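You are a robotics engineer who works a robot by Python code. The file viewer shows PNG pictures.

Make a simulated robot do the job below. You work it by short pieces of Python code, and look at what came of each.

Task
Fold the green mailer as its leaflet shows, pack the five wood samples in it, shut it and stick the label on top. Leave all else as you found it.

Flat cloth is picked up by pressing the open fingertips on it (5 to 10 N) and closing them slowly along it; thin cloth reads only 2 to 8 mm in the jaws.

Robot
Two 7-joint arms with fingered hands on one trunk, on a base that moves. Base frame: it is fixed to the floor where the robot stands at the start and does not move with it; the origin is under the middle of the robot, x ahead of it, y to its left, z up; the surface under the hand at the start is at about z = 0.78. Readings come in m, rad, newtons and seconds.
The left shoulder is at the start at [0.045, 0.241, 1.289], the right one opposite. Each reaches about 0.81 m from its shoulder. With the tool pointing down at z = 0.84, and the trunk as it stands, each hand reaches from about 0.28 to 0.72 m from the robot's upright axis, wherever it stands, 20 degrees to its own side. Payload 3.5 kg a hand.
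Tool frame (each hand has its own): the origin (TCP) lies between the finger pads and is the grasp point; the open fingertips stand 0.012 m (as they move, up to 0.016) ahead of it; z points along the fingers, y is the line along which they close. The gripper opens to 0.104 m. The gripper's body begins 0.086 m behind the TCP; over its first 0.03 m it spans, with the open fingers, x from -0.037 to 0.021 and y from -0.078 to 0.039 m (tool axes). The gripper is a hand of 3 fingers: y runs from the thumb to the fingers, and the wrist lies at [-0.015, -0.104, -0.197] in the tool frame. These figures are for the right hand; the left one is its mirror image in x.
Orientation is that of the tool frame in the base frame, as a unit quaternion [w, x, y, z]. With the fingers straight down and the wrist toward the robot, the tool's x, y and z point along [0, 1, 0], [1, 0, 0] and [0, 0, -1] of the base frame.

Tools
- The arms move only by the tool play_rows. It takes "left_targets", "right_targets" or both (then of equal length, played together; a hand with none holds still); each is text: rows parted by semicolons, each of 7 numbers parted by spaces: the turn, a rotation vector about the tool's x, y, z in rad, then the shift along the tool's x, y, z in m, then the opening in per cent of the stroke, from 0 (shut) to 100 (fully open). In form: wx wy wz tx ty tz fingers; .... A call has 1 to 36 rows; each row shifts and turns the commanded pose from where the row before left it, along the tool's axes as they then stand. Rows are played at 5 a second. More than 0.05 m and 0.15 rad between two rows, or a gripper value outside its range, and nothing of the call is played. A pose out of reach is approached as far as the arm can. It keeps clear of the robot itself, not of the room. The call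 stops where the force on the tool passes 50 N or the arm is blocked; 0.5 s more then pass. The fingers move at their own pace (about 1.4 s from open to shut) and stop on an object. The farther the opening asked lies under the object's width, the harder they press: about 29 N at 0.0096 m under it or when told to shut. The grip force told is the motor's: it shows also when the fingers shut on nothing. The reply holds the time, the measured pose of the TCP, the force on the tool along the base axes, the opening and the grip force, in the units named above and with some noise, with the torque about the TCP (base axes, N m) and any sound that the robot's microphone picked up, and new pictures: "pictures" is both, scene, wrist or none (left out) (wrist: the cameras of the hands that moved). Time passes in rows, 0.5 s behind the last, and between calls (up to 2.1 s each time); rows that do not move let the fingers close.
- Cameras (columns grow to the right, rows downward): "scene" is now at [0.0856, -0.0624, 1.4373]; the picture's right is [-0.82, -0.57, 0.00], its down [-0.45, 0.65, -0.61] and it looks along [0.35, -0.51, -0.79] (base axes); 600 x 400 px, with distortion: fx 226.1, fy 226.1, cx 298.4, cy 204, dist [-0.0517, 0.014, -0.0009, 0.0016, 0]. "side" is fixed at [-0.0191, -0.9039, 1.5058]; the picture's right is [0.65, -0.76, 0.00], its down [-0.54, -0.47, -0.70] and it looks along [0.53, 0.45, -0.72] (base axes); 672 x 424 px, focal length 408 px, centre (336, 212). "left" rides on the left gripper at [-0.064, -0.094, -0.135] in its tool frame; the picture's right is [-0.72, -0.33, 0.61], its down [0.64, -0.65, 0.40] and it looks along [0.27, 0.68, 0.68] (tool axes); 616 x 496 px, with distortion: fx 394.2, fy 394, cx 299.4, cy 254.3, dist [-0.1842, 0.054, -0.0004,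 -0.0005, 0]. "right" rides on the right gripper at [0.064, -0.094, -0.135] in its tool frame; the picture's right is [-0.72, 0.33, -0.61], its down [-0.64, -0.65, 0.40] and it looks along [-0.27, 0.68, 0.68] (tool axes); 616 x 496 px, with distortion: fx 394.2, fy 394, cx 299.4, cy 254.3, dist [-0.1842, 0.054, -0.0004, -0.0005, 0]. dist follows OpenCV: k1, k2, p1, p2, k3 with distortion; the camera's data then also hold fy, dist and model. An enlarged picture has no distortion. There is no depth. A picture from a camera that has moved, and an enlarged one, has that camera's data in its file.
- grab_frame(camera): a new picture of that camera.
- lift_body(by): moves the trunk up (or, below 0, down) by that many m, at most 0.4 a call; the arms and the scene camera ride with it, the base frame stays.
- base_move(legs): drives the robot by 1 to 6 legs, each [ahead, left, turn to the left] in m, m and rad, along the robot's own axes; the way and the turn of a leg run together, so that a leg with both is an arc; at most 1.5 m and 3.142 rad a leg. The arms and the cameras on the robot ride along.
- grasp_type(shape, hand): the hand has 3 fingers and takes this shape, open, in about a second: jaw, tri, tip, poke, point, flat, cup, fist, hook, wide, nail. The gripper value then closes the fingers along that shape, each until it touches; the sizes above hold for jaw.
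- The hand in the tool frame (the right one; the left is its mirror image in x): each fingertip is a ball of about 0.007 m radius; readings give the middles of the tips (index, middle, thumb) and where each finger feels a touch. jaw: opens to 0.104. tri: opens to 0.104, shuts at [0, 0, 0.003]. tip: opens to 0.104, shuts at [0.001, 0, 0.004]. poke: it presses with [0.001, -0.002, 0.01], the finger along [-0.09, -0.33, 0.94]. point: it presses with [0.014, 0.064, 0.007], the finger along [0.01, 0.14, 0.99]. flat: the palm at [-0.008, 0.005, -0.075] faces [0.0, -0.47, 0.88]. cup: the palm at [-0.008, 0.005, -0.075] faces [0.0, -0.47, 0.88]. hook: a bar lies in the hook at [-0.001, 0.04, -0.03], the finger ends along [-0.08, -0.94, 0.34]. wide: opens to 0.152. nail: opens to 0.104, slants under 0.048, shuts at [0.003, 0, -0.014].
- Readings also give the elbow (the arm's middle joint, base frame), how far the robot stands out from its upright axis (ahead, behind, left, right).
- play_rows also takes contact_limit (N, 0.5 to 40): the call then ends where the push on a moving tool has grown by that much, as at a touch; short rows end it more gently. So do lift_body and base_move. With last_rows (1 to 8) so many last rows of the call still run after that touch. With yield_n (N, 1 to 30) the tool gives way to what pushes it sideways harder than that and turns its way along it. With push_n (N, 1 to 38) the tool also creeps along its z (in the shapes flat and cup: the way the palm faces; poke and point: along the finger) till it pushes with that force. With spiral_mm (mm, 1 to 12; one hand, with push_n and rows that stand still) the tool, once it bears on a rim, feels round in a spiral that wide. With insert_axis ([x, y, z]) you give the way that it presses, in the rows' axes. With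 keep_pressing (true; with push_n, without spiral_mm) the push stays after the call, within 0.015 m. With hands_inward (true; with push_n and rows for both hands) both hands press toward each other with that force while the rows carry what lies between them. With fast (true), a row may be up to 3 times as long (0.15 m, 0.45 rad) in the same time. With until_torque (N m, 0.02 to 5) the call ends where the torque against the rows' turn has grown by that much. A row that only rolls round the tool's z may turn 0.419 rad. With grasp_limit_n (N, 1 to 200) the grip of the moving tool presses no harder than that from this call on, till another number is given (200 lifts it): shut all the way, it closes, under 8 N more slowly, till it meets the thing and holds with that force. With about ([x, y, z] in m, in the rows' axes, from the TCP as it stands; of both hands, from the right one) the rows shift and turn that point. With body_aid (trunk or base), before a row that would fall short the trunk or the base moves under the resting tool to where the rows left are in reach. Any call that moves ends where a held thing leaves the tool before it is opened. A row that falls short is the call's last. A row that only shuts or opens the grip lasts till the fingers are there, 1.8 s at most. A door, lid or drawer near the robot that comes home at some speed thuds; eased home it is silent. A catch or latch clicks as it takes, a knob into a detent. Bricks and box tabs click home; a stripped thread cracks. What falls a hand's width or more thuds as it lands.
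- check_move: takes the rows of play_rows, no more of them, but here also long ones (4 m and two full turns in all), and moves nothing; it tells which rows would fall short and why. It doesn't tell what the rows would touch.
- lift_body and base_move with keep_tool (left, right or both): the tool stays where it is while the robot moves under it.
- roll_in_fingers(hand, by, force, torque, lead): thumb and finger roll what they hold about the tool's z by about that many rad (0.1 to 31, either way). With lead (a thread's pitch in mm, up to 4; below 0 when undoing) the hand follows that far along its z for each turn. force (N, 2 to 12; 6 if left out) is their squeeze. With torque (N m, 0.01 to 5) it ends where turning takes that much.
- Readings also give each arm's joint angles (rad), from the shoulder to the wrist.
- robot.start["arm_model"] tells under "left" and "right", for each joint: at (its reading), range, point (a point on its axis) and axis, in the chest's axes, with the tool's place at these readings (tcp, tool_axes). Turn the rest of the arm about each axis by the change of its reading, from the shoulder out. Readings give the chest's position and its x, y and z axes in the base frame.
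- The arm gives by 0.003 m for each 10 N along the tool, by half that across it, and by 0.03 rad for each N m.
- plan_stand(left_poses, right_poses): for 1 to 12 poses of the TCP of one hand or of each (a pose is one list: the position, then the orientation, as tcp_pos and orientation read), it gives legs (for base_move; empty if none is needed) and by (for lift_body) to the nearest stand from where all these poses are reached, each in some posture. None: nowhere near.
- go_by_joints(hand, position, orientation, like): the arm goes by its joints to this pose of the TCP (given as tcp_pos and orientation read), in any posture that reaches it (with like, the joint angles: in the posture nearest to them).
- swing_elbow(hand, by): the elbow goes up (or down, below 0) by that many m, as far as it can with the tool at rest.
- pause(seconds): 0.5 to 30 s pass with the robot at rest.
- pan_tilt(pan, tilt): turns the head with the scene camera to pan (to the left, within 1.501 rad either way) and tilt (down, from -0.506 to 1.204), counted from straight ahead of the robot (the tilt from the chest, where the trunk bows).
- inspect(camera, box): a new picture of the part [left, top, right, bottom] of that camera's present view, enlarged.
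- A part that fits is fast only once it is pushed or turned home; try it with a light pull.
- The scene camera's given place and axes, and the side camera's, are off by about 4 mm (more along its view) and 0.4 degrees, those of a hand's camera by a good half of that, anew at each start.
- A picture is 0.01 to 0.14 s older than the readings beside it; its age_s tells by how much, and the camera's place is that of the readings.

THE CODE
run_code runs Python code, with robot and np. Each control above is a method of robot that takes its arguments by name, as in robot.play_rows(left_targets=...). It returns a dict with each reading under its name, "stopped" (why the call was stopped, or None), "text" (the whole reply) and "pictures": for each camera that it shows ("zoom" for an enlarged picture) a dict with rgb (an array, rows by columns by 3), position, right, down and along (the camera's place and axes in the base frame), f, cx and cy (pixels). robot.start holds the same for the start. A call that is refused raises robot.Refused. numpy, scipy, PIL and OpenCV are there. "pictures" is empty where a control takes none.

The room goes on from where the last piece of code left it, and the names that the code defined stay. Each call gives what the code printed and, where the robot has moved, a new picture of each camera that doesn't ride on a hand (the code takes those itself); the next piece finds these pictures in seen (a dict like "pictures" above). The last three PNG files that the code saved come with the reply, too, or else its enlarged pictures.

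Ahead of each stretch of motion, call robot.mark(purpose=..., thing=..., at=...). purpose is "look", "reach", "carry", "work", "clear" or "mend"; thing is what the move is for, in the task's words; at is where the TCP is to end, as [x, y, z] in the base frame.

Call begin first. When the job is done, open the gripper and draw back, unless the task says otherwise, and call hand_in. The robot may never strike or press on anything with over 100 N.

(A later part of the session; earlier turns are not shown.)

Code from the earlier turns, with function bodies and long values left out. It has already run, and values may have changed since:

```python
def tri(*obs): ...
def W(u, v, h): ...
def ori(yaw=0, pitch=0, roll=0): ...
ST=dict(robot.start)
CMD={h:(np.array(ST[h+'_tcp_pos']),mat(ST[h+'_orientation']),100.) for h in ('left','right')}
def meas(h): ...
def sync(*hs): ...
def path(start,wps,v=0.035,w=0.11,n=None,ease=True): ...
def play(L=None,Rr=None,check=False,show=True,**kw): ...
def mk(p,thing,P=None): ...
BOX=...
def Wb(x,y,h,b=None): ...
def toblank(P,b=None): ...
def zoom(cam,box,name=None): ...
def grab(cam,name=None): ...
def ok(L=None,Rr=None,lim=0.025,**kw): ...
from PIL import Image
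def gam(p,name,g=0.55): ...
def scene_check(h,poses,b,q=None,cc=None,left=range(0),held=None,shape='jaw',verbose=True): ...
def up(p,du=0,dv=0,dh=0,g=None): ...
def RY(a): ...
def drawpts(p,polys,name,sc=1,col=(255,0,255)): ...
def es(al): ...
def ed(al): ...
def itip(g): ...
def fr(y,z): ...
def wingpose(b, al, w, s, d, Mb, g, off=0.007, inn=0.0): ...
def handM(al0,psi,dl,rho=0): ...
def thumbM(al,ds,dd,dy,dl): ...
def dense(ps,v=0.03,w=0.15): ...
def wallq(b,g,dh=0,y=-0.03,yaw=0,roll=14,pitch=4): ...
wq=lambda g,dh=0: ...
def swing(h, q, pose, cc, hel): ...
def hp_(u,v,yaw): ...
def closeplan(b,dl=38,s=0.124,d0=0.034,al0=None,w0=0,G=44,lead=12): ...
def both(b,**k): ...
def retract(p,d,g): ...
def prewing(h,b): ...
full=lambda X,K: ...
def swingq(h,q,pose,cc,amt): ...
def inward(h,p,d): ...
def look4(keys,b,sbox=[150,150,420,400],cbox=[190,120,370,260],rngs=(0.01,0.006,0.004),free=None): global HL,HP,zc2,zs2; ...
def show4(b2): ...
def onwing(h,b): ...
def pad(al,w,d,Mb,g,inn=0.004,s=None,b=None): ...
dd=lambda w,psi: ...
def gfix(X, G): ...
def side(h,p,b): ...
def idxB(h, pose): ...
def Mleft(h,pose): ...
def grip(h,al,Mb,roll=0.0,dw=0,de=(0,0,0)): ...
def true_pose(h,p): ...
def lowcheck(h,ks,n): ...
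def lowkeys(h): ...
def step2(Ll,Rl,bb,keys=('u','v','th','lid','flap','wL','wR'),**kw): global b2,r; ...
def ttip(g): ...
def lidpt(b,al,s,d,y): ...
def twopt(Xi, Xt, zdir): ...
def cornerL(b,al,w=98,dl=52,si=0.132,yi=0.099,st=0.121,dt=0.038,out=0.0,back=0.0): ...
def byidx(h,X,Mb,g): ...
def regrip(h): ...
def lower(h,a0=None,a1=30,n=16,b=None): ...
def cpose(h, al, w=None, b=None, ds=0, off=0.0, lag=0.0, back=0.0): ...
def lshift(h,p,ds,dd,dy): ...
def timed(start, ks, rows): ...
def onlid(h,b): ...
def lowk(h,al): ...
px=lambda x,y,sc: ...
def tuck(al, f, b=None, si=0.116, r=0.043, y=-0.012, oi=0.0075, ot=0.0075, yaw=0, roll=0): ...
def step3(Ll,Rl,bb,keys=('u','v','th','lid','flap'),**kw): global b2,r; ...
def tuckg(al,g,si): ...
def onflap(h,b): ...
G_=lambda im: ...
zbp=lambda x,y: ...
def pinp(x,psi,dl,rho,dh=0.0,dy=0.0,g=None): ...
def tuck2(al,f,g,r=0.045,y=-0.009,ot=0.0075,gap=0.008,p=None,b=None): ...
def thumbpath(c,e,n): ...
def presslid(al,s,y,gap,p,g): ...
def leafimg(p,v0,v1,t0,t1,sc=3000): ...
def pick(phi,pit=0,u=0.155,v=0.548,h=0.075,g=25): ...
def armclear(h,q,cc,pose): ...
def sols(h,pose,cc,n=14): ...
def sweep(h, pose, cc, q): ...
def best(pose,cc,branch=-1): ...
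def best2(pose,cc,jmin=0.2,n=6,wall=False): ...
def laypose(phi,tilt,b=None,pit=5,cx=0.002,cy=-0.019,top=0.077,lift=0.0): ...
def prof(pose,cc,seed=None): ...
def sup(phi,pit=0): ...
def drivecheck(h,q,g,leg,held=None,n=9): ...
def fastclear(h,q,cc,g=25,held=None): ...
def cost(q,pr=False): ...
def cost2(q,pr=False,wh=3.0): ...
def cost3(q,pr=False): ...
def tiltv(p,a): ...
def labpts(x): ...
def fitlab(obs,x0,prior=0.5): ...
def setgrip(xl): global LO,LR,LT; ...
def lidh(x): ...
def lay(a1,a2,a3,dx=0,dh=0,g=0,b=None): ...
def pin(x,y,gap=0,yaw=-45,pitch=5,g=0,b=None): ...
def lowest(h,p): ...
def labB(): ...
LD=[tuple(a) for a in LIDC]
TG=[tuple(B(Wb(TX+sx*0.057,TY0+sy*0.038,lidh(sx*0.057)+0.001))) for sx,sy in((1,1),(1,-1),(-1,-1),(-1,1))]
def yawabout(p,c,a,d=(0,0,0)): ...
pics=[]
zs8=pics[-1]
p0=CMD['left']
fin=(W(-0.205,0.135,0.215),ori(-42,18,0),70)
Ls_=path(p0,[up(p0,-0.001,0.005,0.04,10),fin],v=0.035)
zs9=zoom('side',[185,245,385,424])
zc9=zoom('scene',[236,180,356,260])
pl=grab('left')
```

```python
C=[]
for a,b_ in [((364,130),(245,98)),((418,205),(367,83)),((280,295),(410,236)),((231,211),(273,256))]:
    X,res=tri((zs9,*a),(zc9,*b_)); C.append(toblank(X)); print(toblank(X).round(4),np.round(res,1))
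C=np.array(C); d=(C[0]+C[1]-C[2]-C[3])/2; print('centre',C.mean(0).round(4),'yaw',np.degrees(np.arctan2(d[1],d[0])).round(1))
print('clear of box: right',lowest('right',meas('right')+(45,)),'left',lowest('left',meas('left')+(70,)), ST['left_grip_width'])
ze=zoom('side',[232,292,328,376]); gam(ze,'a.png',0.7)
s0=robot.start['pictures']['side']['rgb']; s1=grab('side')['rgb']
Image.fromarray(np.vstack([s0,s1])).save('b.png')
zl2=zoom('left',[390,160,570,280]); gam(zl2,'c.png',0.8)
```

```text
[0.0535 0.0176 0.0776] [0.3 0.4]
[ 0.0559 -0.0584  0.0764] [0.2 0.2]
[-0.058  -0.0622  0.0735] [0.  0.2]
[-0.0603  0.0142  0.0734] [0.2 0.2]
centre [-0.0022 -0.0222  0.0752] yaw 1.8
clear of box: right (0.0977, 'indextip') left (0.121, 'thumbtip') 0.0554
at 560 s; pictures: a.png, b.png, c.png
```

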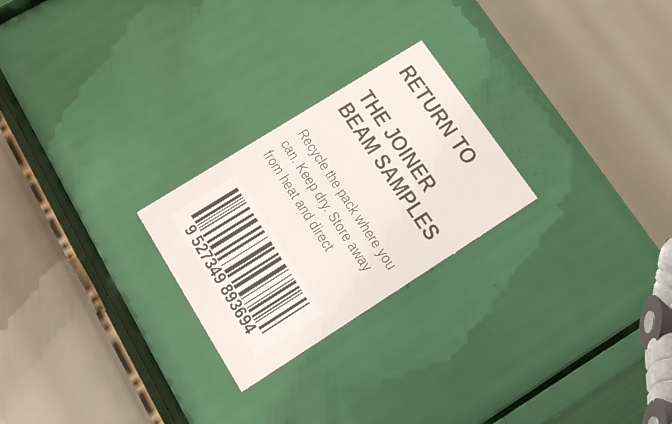

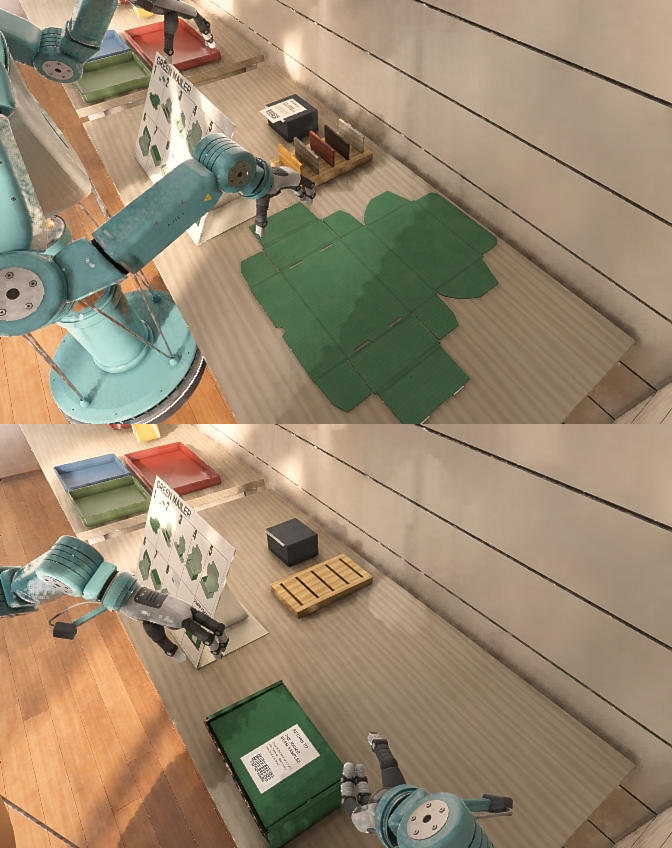

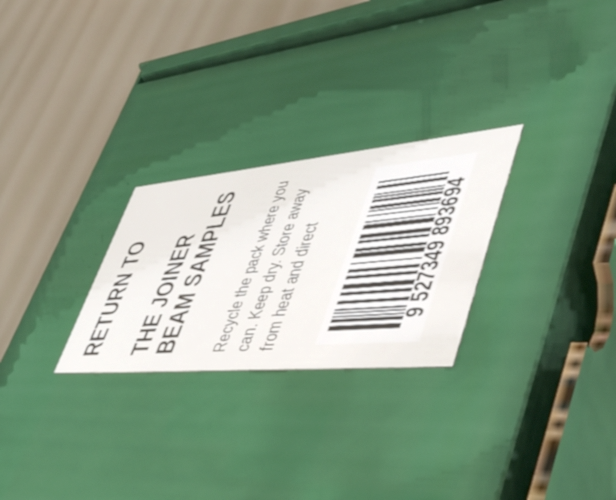

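Request:
hand_in()

```text
Handed in.
```

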